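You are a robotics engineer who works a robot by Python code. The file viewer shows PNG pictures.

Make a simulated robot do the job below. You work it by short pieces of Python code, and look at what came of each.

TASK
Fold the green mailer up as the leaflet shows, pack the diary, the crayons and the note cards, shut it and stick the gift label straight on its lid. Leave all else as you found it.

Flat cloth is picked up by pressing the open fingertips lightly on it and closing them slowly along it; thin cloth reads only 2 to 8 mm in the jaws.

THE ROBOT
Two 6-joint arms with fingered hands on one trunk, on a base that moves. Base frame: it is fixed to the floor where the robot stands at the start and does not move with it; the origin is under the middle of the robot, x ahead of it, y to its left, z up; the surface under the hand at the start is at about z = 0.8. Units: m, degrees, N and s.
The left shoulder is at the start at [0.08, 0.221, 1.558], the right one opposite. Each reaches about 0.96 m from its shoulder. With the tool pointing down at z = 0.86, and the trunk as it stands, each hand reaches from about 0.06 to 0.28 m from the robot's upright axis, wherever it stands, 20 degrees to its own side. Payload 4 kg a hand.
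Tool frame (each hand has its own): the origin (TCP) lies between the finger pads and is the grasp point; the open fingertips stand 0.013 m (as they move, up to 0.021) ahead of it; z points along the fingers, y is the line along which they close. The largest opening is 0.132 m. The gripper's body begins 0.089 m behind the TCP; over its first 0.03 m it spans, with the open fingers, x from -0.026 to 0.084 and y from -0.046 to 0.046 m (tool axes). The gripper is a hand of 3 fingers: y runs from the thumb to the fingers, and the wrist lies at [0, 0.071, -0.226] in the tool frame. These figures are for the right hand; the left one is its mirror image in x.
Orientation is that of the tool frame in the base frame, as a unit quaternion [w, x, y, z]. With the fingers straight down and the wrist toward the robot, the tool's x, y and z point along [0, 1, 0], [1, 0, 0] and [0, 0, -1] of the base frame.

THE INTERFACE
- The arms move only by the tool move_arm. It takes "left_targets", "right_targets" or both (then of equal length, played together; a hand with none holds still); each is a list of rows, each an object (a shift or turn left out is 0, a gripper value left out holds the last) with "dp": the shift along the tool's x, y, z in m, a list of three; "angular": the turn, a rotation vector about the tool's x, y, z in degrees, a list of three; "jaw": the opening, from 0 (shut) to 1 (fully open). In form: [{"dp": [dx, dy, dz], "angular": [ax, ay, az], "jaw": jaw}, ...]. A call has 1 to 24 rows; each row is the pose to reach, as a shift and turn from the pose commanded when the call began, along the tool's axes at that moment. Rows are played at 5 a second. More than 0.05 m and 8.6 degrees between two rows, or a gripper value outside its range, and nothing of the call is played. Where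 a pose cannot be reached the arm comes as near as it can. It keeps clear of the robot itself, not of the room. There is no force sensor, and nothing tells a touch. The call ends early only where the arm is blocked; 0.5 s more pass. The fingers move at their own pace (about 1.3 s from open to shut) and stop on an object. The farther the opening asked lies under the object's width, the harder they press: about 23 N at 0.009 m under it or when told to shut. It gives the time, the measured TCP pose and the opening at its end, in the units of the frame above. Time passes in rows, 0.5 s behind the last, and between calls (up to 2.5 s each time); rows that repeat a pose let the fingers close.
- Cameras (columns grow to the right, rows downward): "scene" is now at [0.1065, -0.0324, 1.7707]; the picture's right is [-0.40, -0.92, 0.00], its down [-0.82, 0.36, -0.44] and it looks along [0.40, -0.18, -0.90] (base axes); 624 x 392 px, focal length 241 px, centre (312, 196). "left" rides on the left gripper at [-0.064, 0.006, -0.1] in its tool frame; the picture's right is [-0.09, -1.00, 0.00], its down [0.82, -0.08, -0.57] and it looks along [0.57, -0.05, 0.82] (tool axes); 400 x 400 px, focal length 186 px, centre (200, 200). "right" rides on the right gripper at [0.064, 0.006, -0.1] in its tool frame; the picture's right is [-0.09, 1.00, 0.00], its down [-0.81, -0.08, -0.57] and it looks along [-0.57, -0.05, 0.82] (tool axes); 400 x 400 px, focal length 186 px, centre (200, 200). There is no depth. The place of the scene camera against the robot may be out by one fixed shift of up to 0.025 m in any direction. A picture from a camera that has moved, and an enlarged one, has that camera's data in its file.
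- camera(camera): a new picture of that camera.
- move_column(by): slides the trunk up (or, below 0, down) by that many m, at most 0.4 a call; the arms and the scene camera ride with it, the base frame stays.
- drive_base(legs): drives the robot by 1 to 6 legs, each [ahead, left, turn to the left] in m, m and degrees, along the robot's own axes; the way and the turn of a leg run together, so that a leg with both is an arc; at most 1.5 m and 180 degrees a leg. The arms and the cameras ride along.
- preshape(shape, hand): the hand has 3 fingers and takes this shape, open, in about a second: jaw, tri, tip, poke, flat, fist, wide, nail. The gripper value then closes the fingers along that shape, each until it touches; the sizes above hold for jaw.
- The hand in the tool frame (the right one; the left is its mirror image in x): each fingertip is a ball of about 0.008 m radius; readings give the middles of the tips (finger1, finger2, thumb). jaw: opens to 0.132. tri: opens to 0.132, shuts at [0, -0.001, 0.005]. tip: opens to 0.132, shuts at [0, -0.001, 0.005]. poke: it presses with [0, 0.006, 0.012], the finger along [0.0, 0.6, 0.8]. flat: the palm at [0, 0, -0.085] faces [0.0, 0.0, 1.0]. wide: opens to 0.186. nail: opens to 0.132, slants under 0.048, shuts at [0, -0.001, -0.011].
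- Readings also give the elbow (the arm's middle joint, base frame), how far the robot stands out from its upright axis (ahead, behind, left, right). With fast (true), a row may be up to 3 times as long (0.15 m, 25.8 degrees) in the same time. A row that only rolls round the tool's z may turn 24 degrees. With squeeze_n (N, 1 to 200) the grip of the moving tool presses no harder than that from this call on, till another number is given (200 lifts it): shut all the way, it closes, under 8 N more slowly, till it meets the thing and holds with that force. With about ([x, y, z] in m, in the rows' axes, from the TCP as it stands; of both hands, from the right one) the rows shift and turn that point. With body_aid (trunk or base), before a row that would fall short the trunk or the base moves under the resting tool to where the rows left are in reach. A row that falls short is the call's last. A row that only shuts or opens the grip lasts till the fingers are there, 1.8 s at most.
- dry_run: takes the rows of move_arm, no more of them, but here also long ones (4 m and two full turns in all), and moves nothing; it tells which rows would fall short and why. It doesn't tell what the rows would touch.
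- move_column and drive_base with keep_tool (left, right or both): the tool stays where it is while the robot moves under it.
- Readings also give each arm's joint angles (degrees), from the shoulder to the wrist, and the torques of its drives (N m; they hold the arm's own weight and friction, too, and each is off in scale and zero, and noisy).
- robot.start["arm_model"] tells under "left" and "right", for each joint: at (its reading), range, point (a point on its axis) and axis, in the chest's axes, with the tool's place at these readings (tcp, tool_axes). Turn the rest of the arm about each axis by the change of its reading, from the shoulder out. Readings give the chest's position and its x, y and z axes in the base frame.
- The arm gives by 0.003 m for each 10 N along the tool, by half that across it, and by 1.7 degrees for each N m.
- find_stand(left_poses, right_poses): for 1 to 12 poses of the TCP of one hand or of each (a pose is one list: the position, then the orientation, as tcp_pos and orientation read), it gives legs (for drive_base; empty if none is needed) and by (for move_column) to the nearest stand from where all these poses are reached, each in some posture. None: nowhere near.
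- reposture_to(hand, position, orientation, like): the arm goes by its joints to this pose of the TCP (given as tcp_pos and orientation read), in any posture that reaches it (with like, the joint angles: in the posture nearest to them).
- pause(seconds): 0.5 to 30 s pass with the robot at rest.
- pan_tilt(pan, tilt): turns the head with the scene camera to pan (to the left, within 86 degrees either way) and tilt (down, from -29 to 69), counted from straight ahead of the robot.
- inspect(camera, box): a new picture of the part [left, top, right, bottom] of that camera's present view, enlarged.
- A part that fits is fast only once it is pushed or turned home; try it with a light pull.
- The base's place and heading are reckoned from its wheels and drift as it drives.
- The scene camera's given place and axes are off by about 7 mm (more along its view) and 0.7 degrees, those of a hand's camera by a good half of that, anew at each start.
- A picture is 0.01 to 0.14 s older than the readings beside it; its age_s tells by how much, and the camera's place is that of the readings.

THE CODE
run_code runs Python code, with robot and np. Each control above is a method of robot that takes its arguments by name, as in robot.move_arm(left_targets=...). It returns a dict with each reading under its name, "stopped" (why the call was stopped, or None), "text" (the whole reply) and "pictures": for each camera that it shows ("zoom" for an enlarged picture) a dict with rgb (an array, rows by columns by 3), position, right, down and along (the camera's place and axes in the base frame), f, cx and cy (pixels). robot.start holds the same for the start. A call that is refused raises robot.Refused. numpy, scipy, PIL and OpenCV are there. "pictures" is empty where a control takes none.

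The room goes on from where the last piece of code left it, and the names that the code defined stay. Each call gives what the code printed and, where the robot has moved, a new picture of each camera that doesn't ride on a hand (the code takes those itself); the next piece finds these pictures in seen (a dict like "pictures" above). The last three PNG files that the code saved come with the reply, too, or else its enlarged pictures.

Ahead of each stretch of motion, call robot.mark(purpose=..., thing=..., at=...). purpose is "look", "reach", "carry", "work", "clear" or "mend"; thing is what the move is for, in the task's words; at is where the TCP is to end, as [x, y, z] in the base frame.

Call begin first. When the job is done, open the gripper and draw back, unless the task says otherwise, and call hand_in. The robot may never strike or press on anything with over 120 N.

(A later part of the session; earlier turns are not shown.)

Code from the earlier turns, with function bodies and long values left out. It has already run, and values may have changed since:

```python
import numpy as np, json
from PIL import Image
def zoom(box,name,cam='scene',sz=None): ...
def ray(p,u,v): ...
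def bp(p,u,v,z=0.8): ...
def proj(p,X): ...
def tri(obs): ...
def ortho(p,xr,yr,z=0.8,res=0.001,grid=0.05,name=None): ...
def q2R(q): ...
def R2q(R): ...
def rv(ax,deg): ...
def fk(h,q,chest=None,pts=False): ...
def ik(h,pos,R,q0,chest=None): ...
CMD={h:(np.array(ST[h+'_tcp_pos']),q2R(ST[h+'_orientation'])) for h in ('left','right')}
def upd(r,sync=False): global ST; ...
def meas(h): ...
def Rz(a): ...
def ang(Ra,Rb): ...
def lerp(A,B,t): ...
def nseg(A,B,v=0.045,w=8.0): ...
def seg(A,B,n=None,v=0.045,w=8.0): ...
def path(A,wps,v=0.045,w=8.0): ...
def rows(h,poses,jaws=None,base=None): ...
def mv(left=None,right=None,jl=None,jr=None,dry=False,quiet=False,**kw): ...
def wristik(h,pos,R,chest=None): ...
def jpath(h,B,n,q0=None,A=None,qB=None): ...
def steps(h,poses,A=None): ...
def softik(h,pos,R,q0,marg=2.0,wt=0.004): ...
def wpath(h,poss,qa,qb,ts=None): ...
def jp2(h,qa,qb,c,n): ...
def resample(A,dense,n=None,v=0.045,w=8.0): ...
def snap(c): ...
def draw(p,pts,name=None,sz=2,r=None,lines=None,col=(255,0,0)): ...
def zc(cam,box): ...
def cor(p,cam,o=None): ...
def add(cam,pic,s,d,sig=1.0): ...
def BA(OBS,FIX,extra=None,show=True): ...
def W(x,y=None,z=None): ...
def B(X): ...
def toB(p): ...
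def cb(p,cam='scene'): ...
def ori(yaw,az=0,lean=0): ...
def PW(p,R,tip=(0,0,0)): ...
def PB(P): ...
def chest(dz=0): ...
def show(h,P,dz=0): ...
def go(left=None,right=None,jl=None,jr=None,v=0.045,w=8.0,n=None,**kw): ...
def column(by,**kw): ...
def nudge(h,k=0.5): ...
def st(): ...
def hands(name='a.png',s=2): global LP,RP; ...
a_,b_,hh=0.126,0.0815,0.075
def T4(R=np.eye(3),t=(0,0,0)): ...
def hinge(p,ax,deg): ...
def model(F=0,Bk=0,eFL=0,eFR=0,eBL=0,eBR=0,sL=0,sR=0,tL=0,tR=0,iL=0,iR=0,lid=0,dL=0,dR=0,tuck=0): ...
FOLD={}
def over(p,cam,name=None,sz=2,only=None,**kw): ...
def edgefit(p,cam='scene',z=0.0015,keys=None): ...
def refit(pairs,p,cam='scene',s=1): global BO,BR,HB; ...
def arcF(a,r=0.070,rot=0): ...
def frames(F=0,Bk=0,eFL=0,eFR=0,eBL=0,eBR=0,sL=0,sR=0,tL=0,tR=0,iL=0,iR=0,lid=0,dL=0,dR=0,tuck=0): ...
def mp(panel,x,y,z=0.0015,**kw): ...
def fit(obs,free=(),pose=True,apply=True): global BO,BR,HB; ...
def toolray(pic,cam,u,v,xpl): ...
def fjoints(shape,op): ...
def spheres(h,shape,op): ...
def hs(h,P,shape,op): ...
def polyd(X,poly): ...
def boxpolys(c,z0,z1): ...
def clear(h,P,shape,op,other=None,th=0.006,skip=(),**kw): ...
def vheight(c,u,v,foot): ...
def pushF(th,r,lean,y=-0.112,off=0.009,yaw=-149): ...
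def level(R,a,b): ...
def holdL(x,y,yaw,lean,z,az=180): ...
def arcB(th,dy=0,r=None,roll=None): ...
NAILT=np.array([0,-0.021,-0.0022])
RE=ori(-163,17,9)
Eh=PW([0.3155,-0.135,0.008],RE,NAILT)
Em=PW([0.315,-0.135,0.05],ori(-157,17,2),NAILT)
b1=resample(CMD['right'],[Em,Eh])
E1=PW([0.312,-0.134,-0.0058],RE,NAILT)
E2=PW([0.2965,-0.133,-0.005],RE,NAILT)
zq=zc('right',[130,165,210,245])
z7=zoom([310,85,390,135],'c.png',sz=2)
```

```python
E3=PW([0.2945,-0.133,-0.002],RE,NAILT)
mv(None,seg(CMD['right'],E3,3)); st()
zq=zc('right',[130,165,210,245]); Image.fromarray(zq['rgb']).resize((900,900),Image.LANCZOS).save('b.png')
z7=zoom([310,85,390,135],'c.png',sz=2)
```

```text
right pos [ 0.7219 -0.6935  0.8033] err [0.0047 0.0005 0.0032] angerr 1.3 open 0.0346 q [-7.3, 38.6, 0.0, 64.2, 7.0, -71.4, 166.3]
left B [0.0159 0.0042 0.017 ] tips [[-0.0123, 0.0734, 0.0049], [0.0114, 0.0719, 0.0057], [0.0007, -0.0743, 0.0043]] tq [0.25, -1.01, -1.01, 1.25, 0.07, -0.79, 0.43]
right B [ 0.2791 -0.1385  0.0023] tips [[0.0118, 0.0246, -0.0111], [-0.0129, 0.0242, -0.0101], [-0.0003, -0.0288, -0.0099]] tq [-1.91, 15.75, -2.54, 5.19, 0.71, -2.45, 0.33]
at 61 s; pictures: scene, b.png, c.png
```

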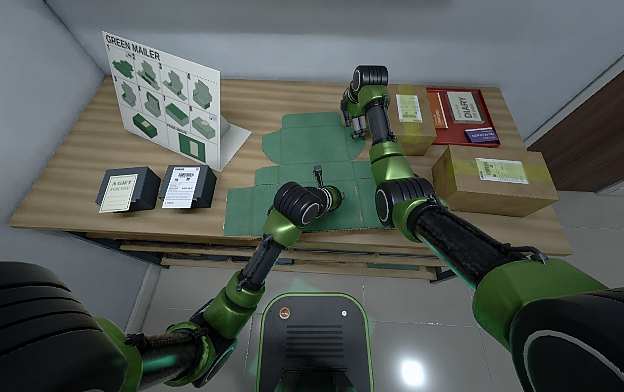

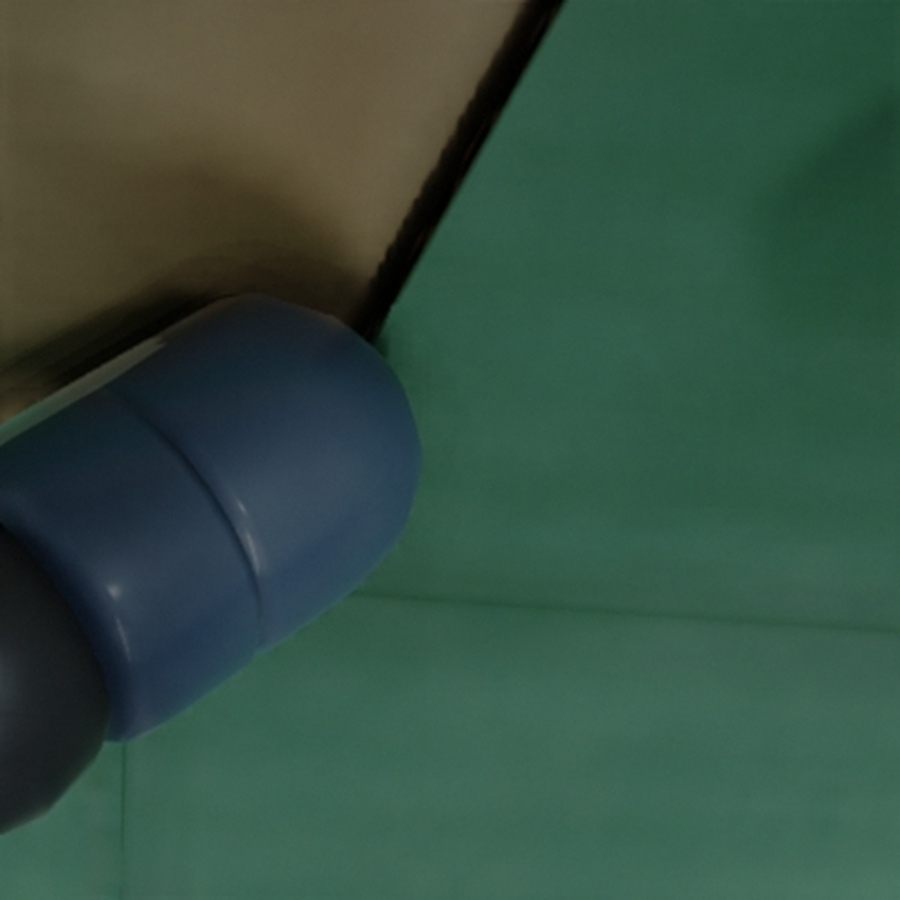

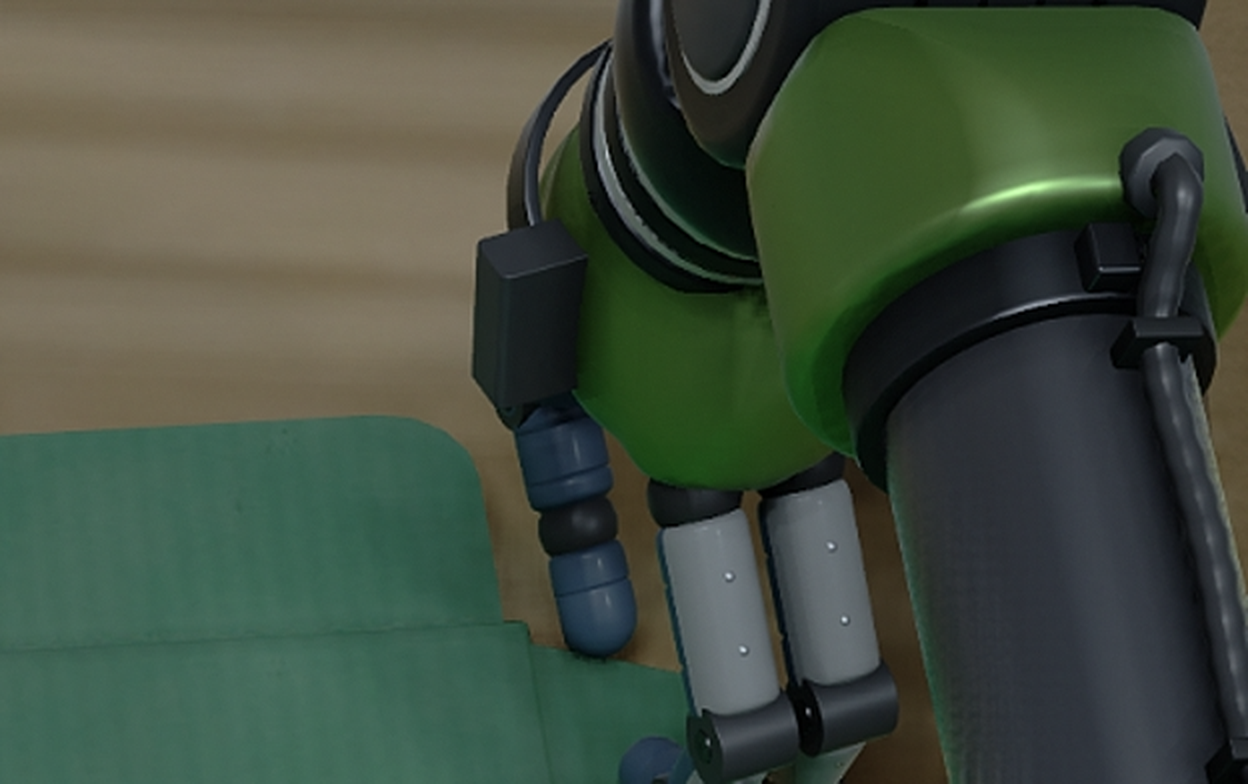

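```python
def arcE(th,r=0.2155,roll=None):
    t=np.radians(th); return PW([b_+r*np.cos(t),-0.133,-0.001+r*np.sin(t)],rv([0,-1,0],0.85*th if roll is None else roll)@RE,NAILT)
pp=[arcE(0.7,0.2135),arcE(2,0.2145)]+[arcE(t) for t in (4,7,11,15,20,25)]
robot.mark(purpose='work',thing='the green mailer, lid and back wall',at=pp[-1][0].tolist())
mv(None,pp); st()
zq=zc('right',[130,165,210,245]); Image.fromarray(zq['rgb']).resize((900,900),Image.LANCZOS).save('c.png')
z6=zoom([195,40,445,245],'a.png',sz=2.6); over(z6,'scene','a.png',sz=2.6,Bk=25,lid=0); hands('b.png')
```

```text
right pos [ 0.7026 -0.6935  0.8865] err [ 0.0021 -0.0001  0.0017] angerr 0.6 open 0.0323 q [-8.0, 25.7, 0.0, 95.6, 5.5, -69.6, 166.0]
left B [0.0157 0.0034 0.0168] tips [[-0.0123, 0.0734, 0.0049], [0.0114, 0.0719, 0.0057], [-0.0002, -0.0733, 0.0052]] tq [-0.72, -0.69, -1.02, 2.11, 0.26, -0.98, 0.53]
right B [ 0.2598 -0.1392  0.0855] tips [[0.0118, 0.0246, -0.0111], [-0.0129, 0.0242, -0.0101], [0.0001, -0.0245, -0.0114]] tq [-0.81, 16.55, -2.61, 8.74, 0.84, -0.25, 0.27]
at 64 s; pictures: scene, c.png, a.png, b.png
```

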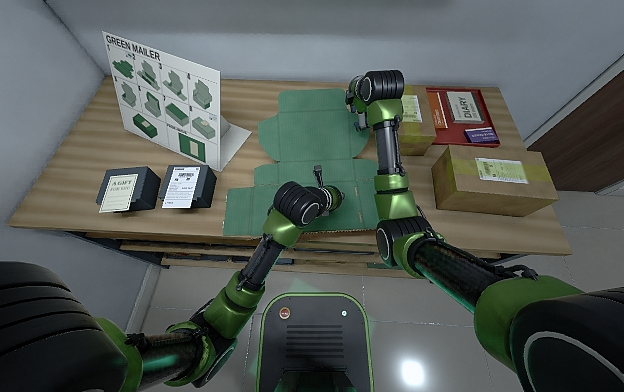

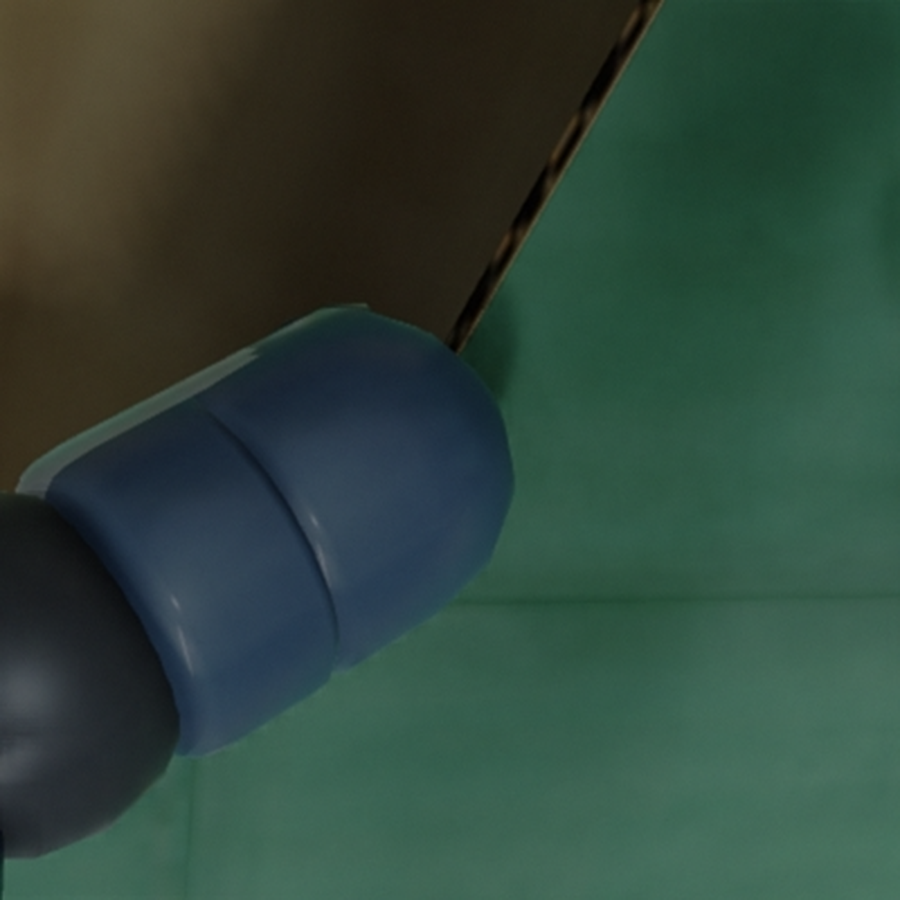

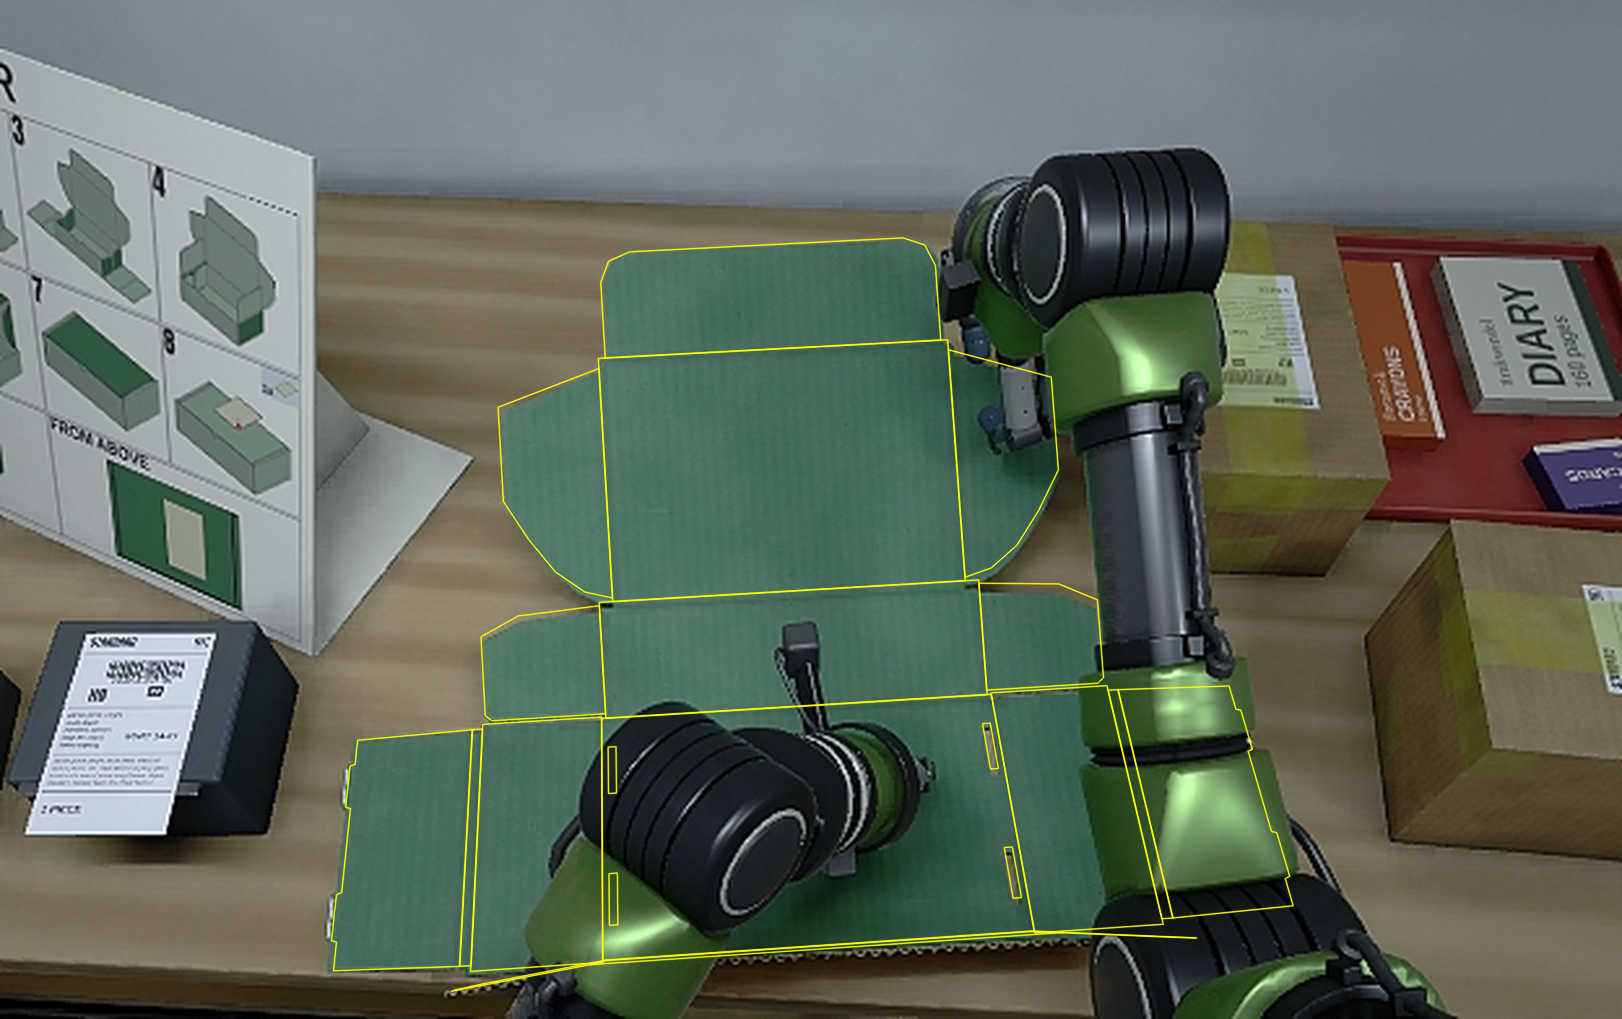

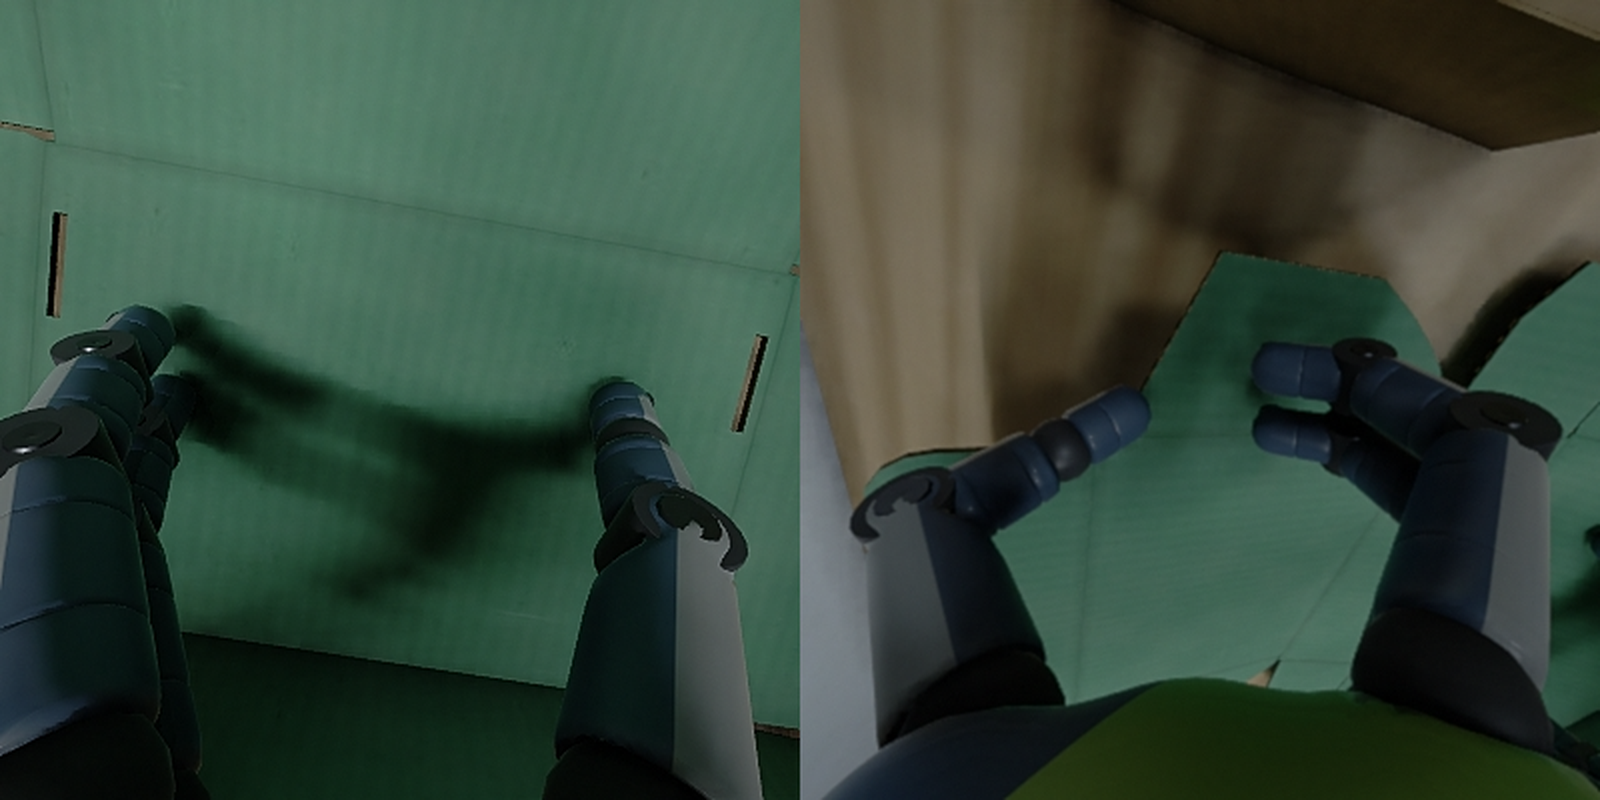

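```python
FOLD.update(Bk=22,lid=5)
fit([(z6,'scene',2.6,[('base',-.027,-.1195,1011,853),('base',.06,-.1195,989,729),('iL',.0765,.281,357,743),('iL',-.0765,.281,330,973),('dL',.288,.181,499,406),('lid',.3167,.1145,598,358),('eBL',.139,.2,482,642),('eBR',.151,-.1755,1058,592)]),
     (LP,'left',2,[('base',.06,.1195,60,213),('base',.027,.1195,54,316),('base',.06,-.1195,762,337),('base',.027,-.1195,738,431)]),
     (RP,'right',2,[('dR',.288,-.181,421,252),('dR',.226,-.181,586,279),('back',.1567,-.1233,478,660)])],['Bk','lid','dR'])
print('edge pt',mp('dR',.3039,-.133)); p,R=PB(meas('right')); print('nail',p+R@NAILT)
p,R=PB(CMD['right']); print('nail cmd',p+R@NAILT)
```

```text
shift [0.0047 0.0026 0.8884] {'Bk': np.float64(49.7), 'lid': np.float64(-33.9), 'dR': np.float64(-10.8)} res mm [ -5.2  -9.4  -6.5  -9.1  -3.4  -1.9   0.6  -1.7  -8.9   4.3  -7.2   4.8 -10.   -3.2   2.4 -10.8   1.   -5.1   1.5  -6.1  -1.2 -12.5  -0.5 -12.9
  -6.2   7.7   0.5  10.1  88.  -71.4]
BO [ 0.4529 -0.5426  0.801 ] -1.1875722415976566
edge pt [ 0.2726 -0.1328  0.0956]
nail [ 0.2721 -0.1399  0.0919]
nail cmd [ 0.27   -0.1398  0.0901]
at 64 s; pictures: none, as the robot has not moved
```

```python
FOLD.update(Bk=22,lid=5,dR=0)
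fit([(z6,'scene',2.6,[('base',-.027,-.1195,1011,853),('base',.06,-.1195,989,729),('iL',.0765,.281,357,743),('iL',-.0765,.281,330,973),('dL',.288,.181,499,406),('lid',.3167,.1145,598,358),('eBL',.139,.2,482,642),('eBR',.151,-.1755,1058,592)]),
     (LP,'left',2,[('base',.06,.1195,60,213),('base',.027,.1195,54,316),('base',.06,-.1195,762,337),('base',.027,-.1195,738,431)]),
     (RP,'right',2,[('dR',.288,-.181,421,252),('dR',.226,-.181,586,279)])],['Bk','lid','dR'])
print('edge pt',mp('dR',.3039,-.133)); p,R=PB(meas('right')); print('nail',p+R@NAILT)
p,R=PB(CMD['right']); print('nail cmd',p+R@NAILT)
```

```text
shift [-0.0087 -0.0015 -1.4013] {'Bk': np.float64(20.0), 'lid': np.float64(10.8), 'dR': np.float64(-5.7)} res mm [-2.4  1.1 -1.7  0.7 -0.1 -0.5  0.1  0.1 -0.7  0.9  0.5 -0.5  0.5 -0.8 -0.2  0.4  3.7  1.3  3.4 -0.  -1.2 -0.4 -1.2 -1.3 -0.8  0.4  0.2  0.4]
BO [ 0.4442 -0.5439  0.801 ] -2.5888708098555395
edge pt [ 0.2793 -0.133   0.1009]
nail [ 0.2841 -0.1316  0.0919]
nail cmd [ 0.2819 -0.1315  0.0901]
at 64 s; pictures: none, as the robot has not moved
```

```python
FOLD['dR']=0
def rE(th): return np.interp(th,[24,40,60,80,100],[0.2185,0.216,0.2135,0.2115,0.210])
def roE(th): return np.interp(th,[24,55,80,100],[21.3,48,64,72])
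for t in (55,70,80,88,95): show('right',arcE(t,rE(t),roE(t)))
pp=[arcE(t,rE(t),roE(t)) for t in (27,31,36,41,46,51,55)]
mv(None,pp); st()
zq=zc('right',[130,165,210,245]); Image.fromarray(zq['rgb']).resize((900,900),Image.LANCZOS).save('c.png')
z6=zoom([195,40,445,245],'a.png',sz=2.6); over(z6,'scene','a.png',sz=2.6,Bk=42,lid=22); hands('b.png')
```

```text
right [ 0.19   -0.1392  0.1602] [[-9, 5, 125, 4, -53, 164]]
right [ 0.1424 -0.1392  0.1823] [[-11, -5, 135, 2, -42, 164]]
right [ 0.1084 -0.1392  0.1897] [[-12, -14, 139, 1, -32, 164]]
right [ 0.08   -0.1392  0.1916] [[-13, -20, 142, -2, -25, 166]]
right [ 0.0552 -0.1392  0.19  ] [[-14, -26, 144, -7, -18, 170]]
right pos [ 0.6299 -0.6908  0.9657] err [0.0022 0.0007 0.0045] angerr 0.9 open 0.0335 q [-10.1, 5.5, 0.0, 125.6, 2.2, -52.5, 165.4]
left B [0.0203 0.003  0.015 ] tips [[-0.0123, 0.0734, 0.0049], [0.0119, 0.0736, 0.0053], [0.0, -0.0755, 0.0037]] tq [-0.41, -0.71, -2.27, 1.87, 0.25, -0.95, 0.42]
right B [ 0.1922 -0.1384  0.1647] tips [[0.0118, 0.0246, -0.0111], [-0.0129, 0.0242, -0.0101], [0.0, -0.0266, -0.012]] tq [-1.3, 6.63, -3.1, 6.18, 0.5, -0.63, 0.28]
at 66 s; pictures: scene, c.png, a.png, b.png
```

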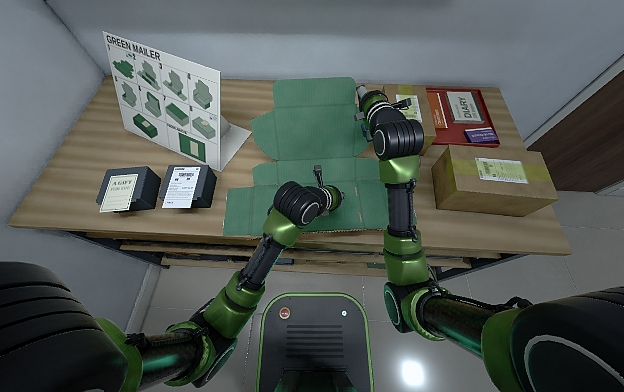

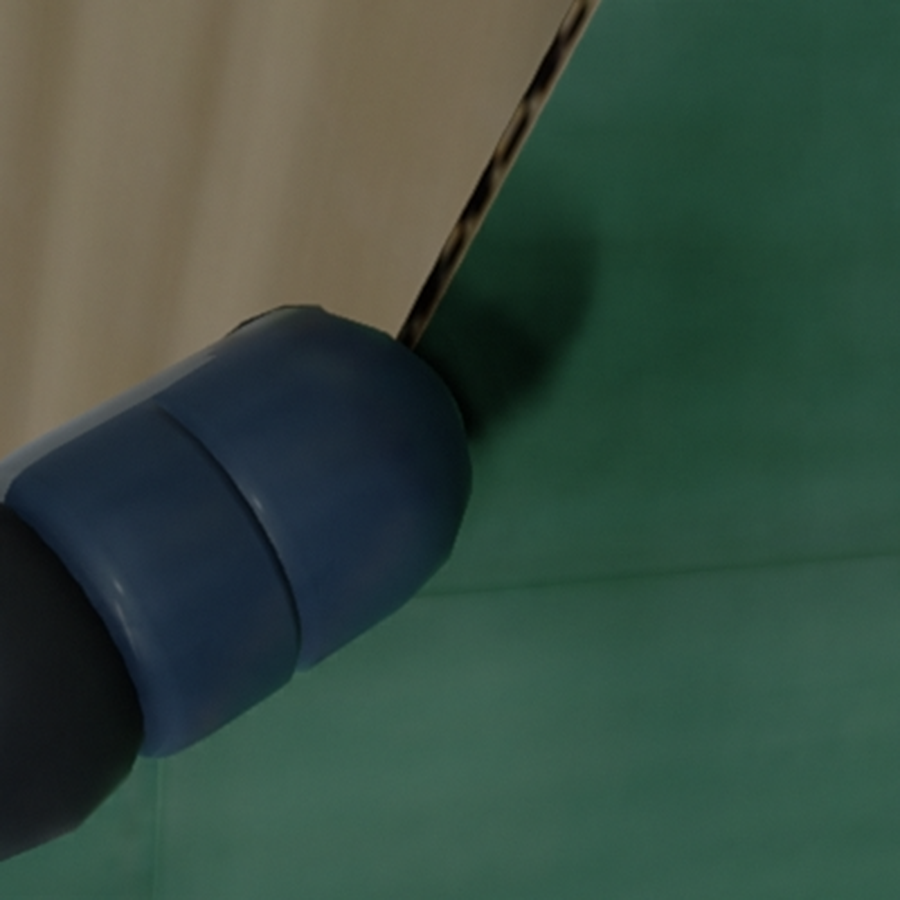

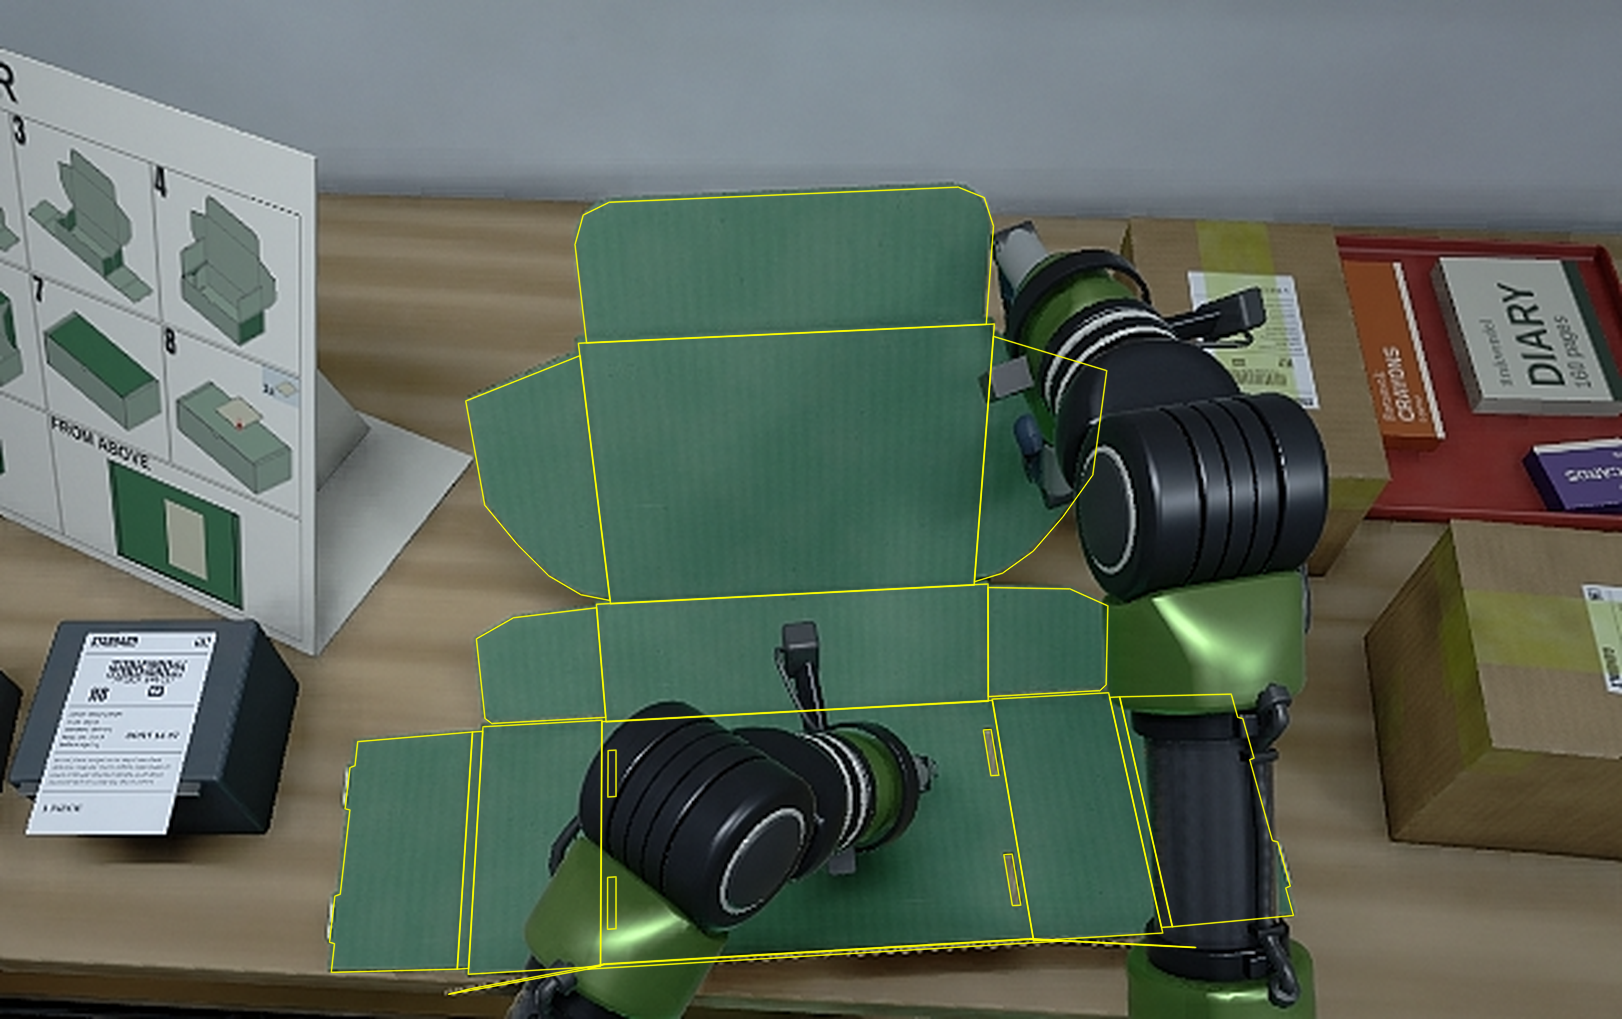

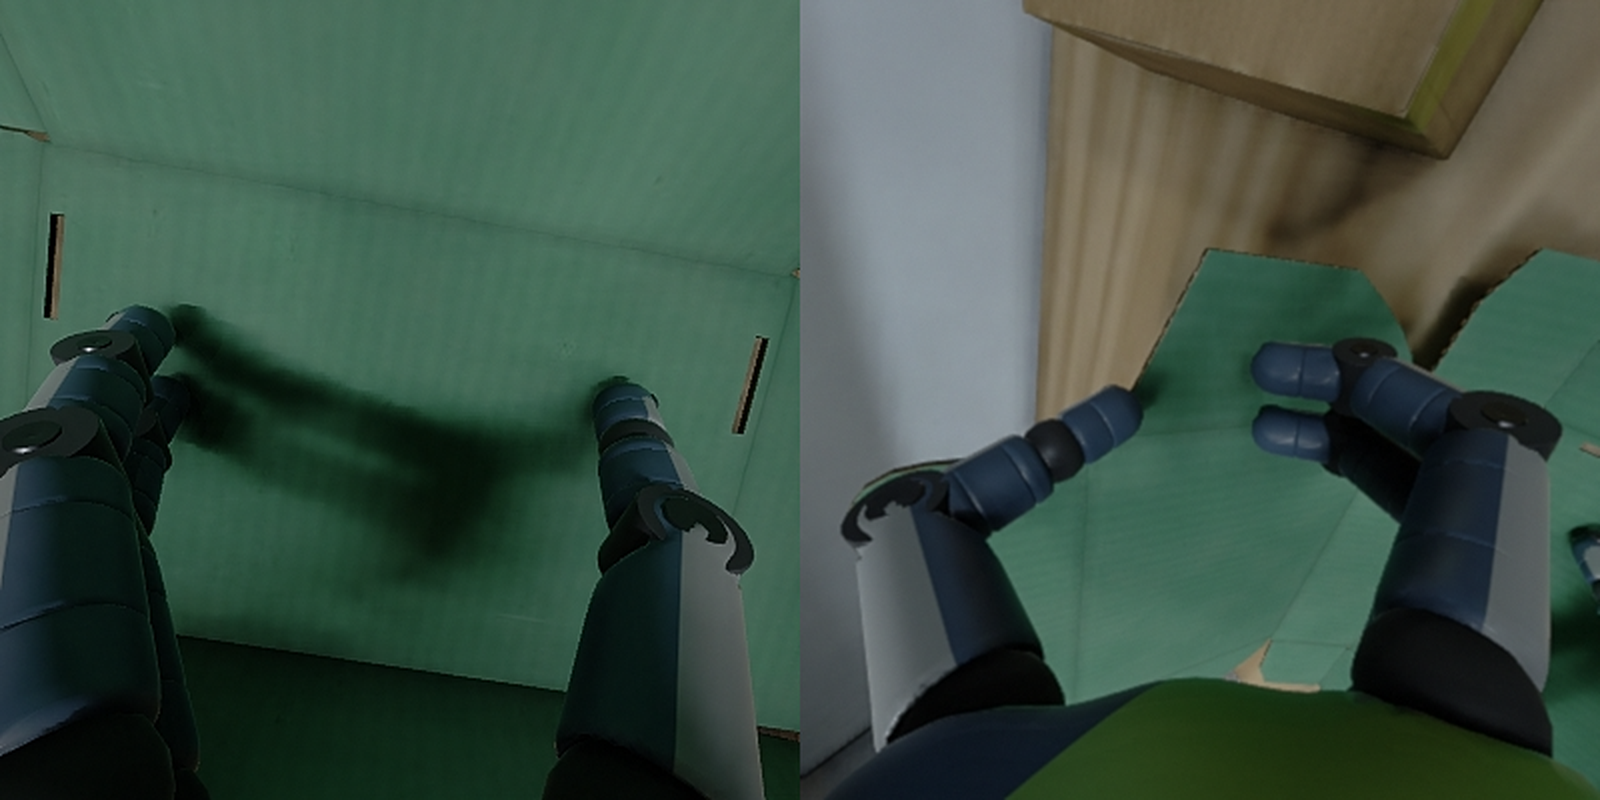

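```python
FOLD.update(Bk=45,lid=18)
fit([(z6,'scene',2.6,[('base',-.027,-.1195,1011,855),('base',.06,-.1195,989,731),('iL',.0765,.281,357,743),('iL',-.0765,.281,330,973),('dL',.288,.181,466,398),('lid',.3167,.1145,577,340),('eBL',.139,.2,476,639)]),
     (LP,'left',2,[('base',.06,.1195,57,215),('base',.027,.1195,51,318),('base',.06,-.1195,762,338),('base',.027,-.1195,739,433)]),
     (RP,'right',2,[('dR',.288,-.181,408,249),('dR',.226,-.181,558,269),('eBR',.139,-.2,738,251)])],['Bk','lid','dR','eBR'])
e_=mp('dR',.3039,-.133); print('edge',e_,np.hypot(e_[0]-b_,e_[2]))
p,R=PB(CMD['right']); n_=p+R@NAILT; print('nail cmd',n_,np.hypot(n_[0]-b_,n_[2]+0.001),np.degrees(np.arctan2(n_[2]+0.001,n_[0]-b_)))
```

```text
shift [-0.0003  0.0008  0.0392] {'Bk': np.float64(39.4), 'lid': np.float64(22.6), 'dR': np.float64(1.5), 'eBR': np.float64(2.0)} res mm [-2.9 -0.3 -2.3 -0.6 -0.5 -0.5 -0.2  0.   0.2  0.4  0.5  0.5 -0.3 -0.3  4.3  1.9  4.1  0.5 -2.5 -0.1 -2.7 -1.6 -0.9 -0.3  0.6  0.1  0.3 -1.1]
BO [ 0.4439 -0.5431  0.801 ] -2.54964322005113
edge [ 0.2079 -0.133   0.1791] 0.21922640482110303
nail cmd [ 0.2045 -0.1339  0.1744] 0.21421987289122696 54.96377718123165
at 66 s; pictures: none, as the robot has not moved
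```

```python
FOLD.update(dR=0,eBR=0)
def rE(th): return np.interp(th,[55,60,80,100],[0.2143,0.2145,0.2137,0.2128])
def roE(th): return np.interp(th,[55,80,100],[48,64,73])
pp=[arcE(t,rE(t),roE(t)) for t in (58,63,69,75,81,87,92,96)]
print(clear('right',pp[-1],'nail',0.033,('left',meas('left'),'jaw',0.132),Bk=75,lid=32),clear('left',meas('left'),'jaw',0.132,th=0.03,Bk=75,lid=32,skip=('base',)))
mv(None,pp,dry=True)
mv(None,pp); st()
z6=zoom([195,40,445,245],'a.png',sz=2.6); over(z6,'scene','a.png',sz=2.6,Bk=75,lid=32); hands('b.png')
```

```text
['lid-thdist 5', 'tuck-thprox -2', 'tuck-thmid 1', 'tuck-thdist 5', 'dR-thtip -3', 'dR-thdist 2'] ['lid-cam 26', 'table-f2tip -1']
every row is in reach
right fingertips at the last pose, as now bent (base frame): [[0.468, -0.7, 0.98], [0.467, -0.677, 0.973], [0.491, -0.675, 1.02]]
right pos [ 0.4881 -0.6839  0.9936] err [-0.0013  0.0005  0.0005] angerr 0.3 open 0.0343 q [-15.4, -27.9, 0.0, 144.2, -10.0, -15.4, 172.6]
left B [0.0206 0.0022 0.015 ] tips [[-0.0123, 0.0734, 0.0049], [0.0119, 0.0736, 0.0053], [-0.0002, -0.0755, 0.004]] tq [-0.16, -1.58, -1.41, 3.57, 0.07, -1.22, 0.69]
right B [ 0.0504 -0.1387  0.1926] tips [[0.0118, 0.0246, -0.0111], [-0.0129, 0.0242, -0.0101], [0.0, -0.0266, -0.012]] tq [0.48, 0.1, -2.21, 9.7, -0.36, 0.75, -0.04]
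at 68 s; pictures: scene, a.png, b.png
```

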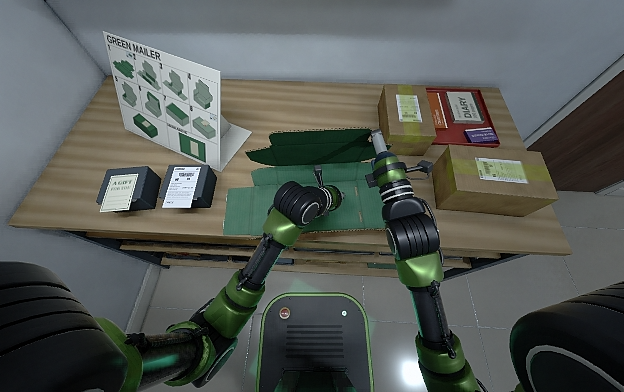

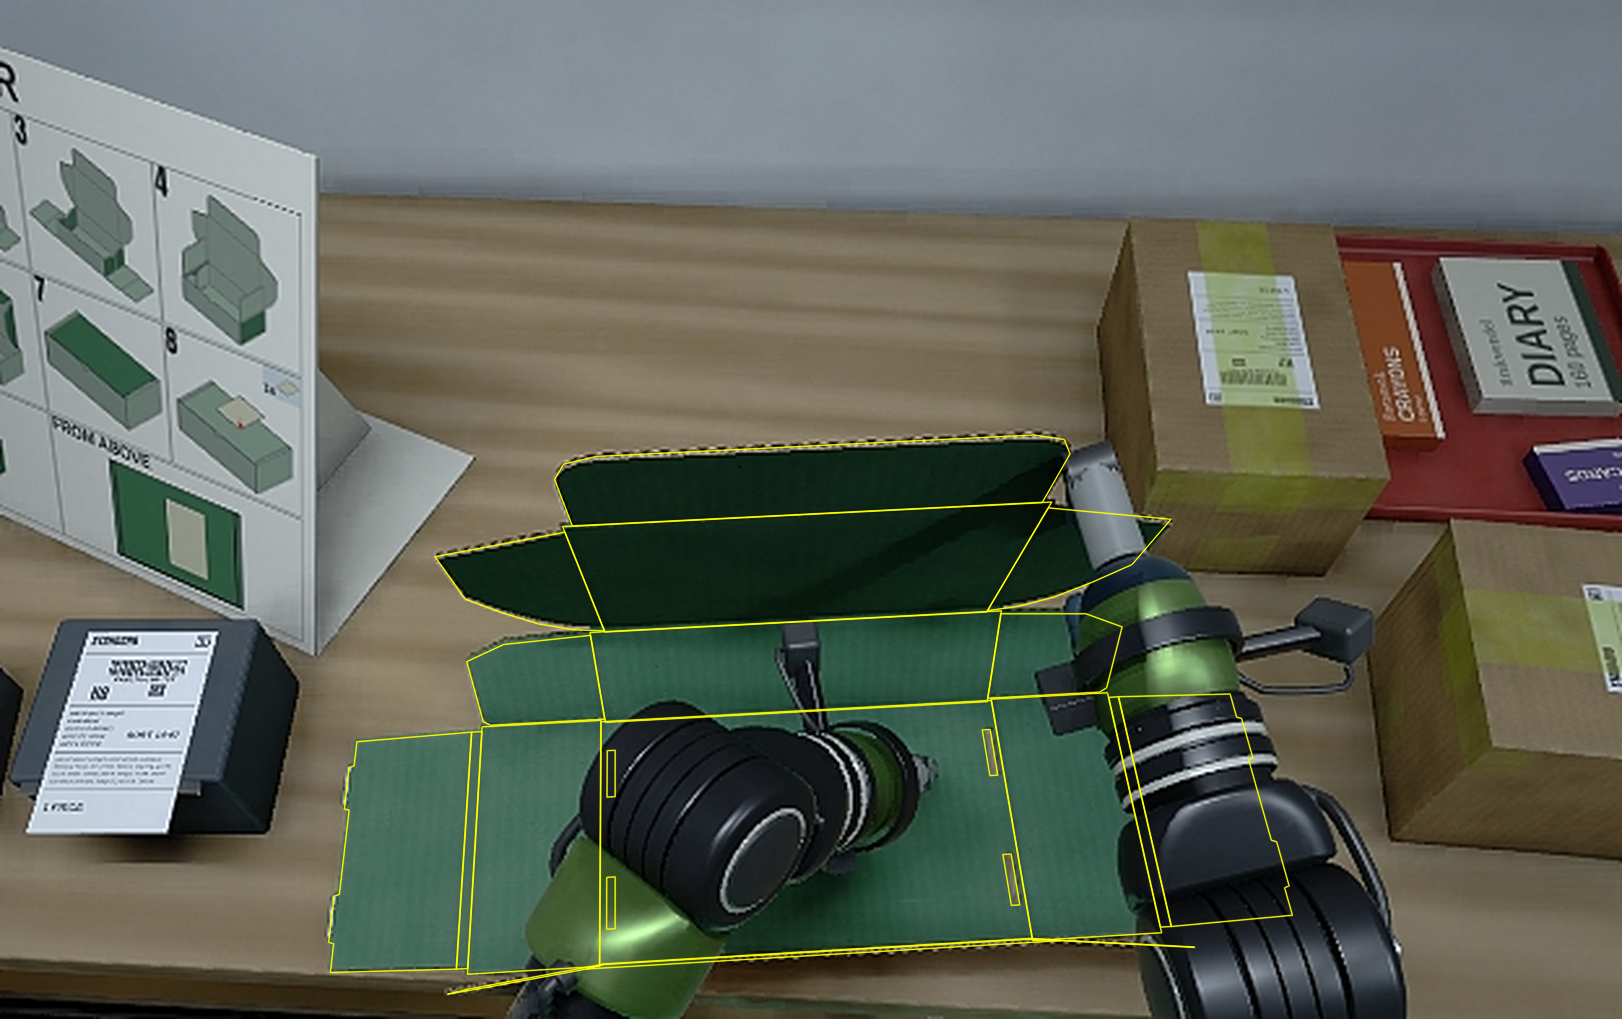

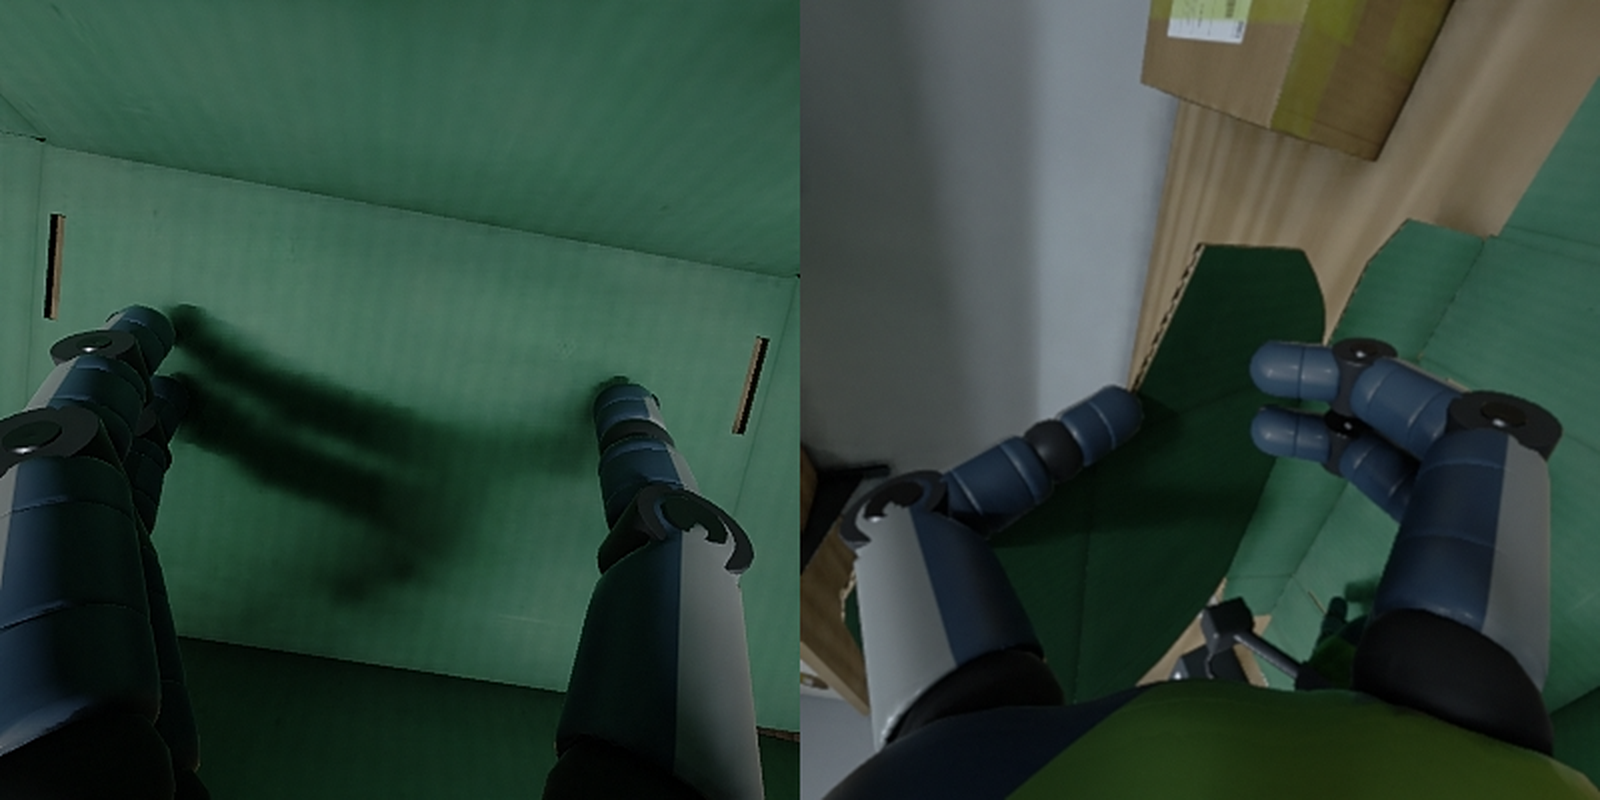

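```python
pp=[arcE(t,r,ro) for t,r,ro in ((89,0.2135,67),(80,0.2155,61),(71,0.218,54),(63,0.222,47),(58,0.230,41),(56,0.245,35))]
robot.mark(purpose='clear',thing='the green mailer, lid and back wall',at=pp[-1][0].tolist())
mv(None,pp); st()
z6=zoom([195,40,445,245],'a.png',sz=2.6); hands('b.png')
```

```text
right pos [ 0.638  -0.6888  0.9932] err [-0.0009  0.0023  0.0007] angerr 0.5 open 0.0327 q [-9.5, 18.4, 0.0, 122.4, 3.2, -75.4, 166.7]
left B [0.0206 0.002  0.015 ] tips [[-0.0123, 0.0734, 0.0049], [0.0119, 0.0736, 0.0053], [-0.0005, -0.0748, 0.0037]] tq [-0.09, -0.73, -1.46, 2.29, 0.28, -1.12, 0.63]
right B [ 0.2004 -0.1369  0.1922] tips [[0.0118, 0.0246, -0.0111], [-0.0129, 0.0242, -0.0101], [-0.0005, -0.0246, -0.0121]] tq [1.03, 15.73, -2.53, 7.34, -0.28, 0.65, 0.02]
at 70 s; pictures: scene, a.png, b.png
```

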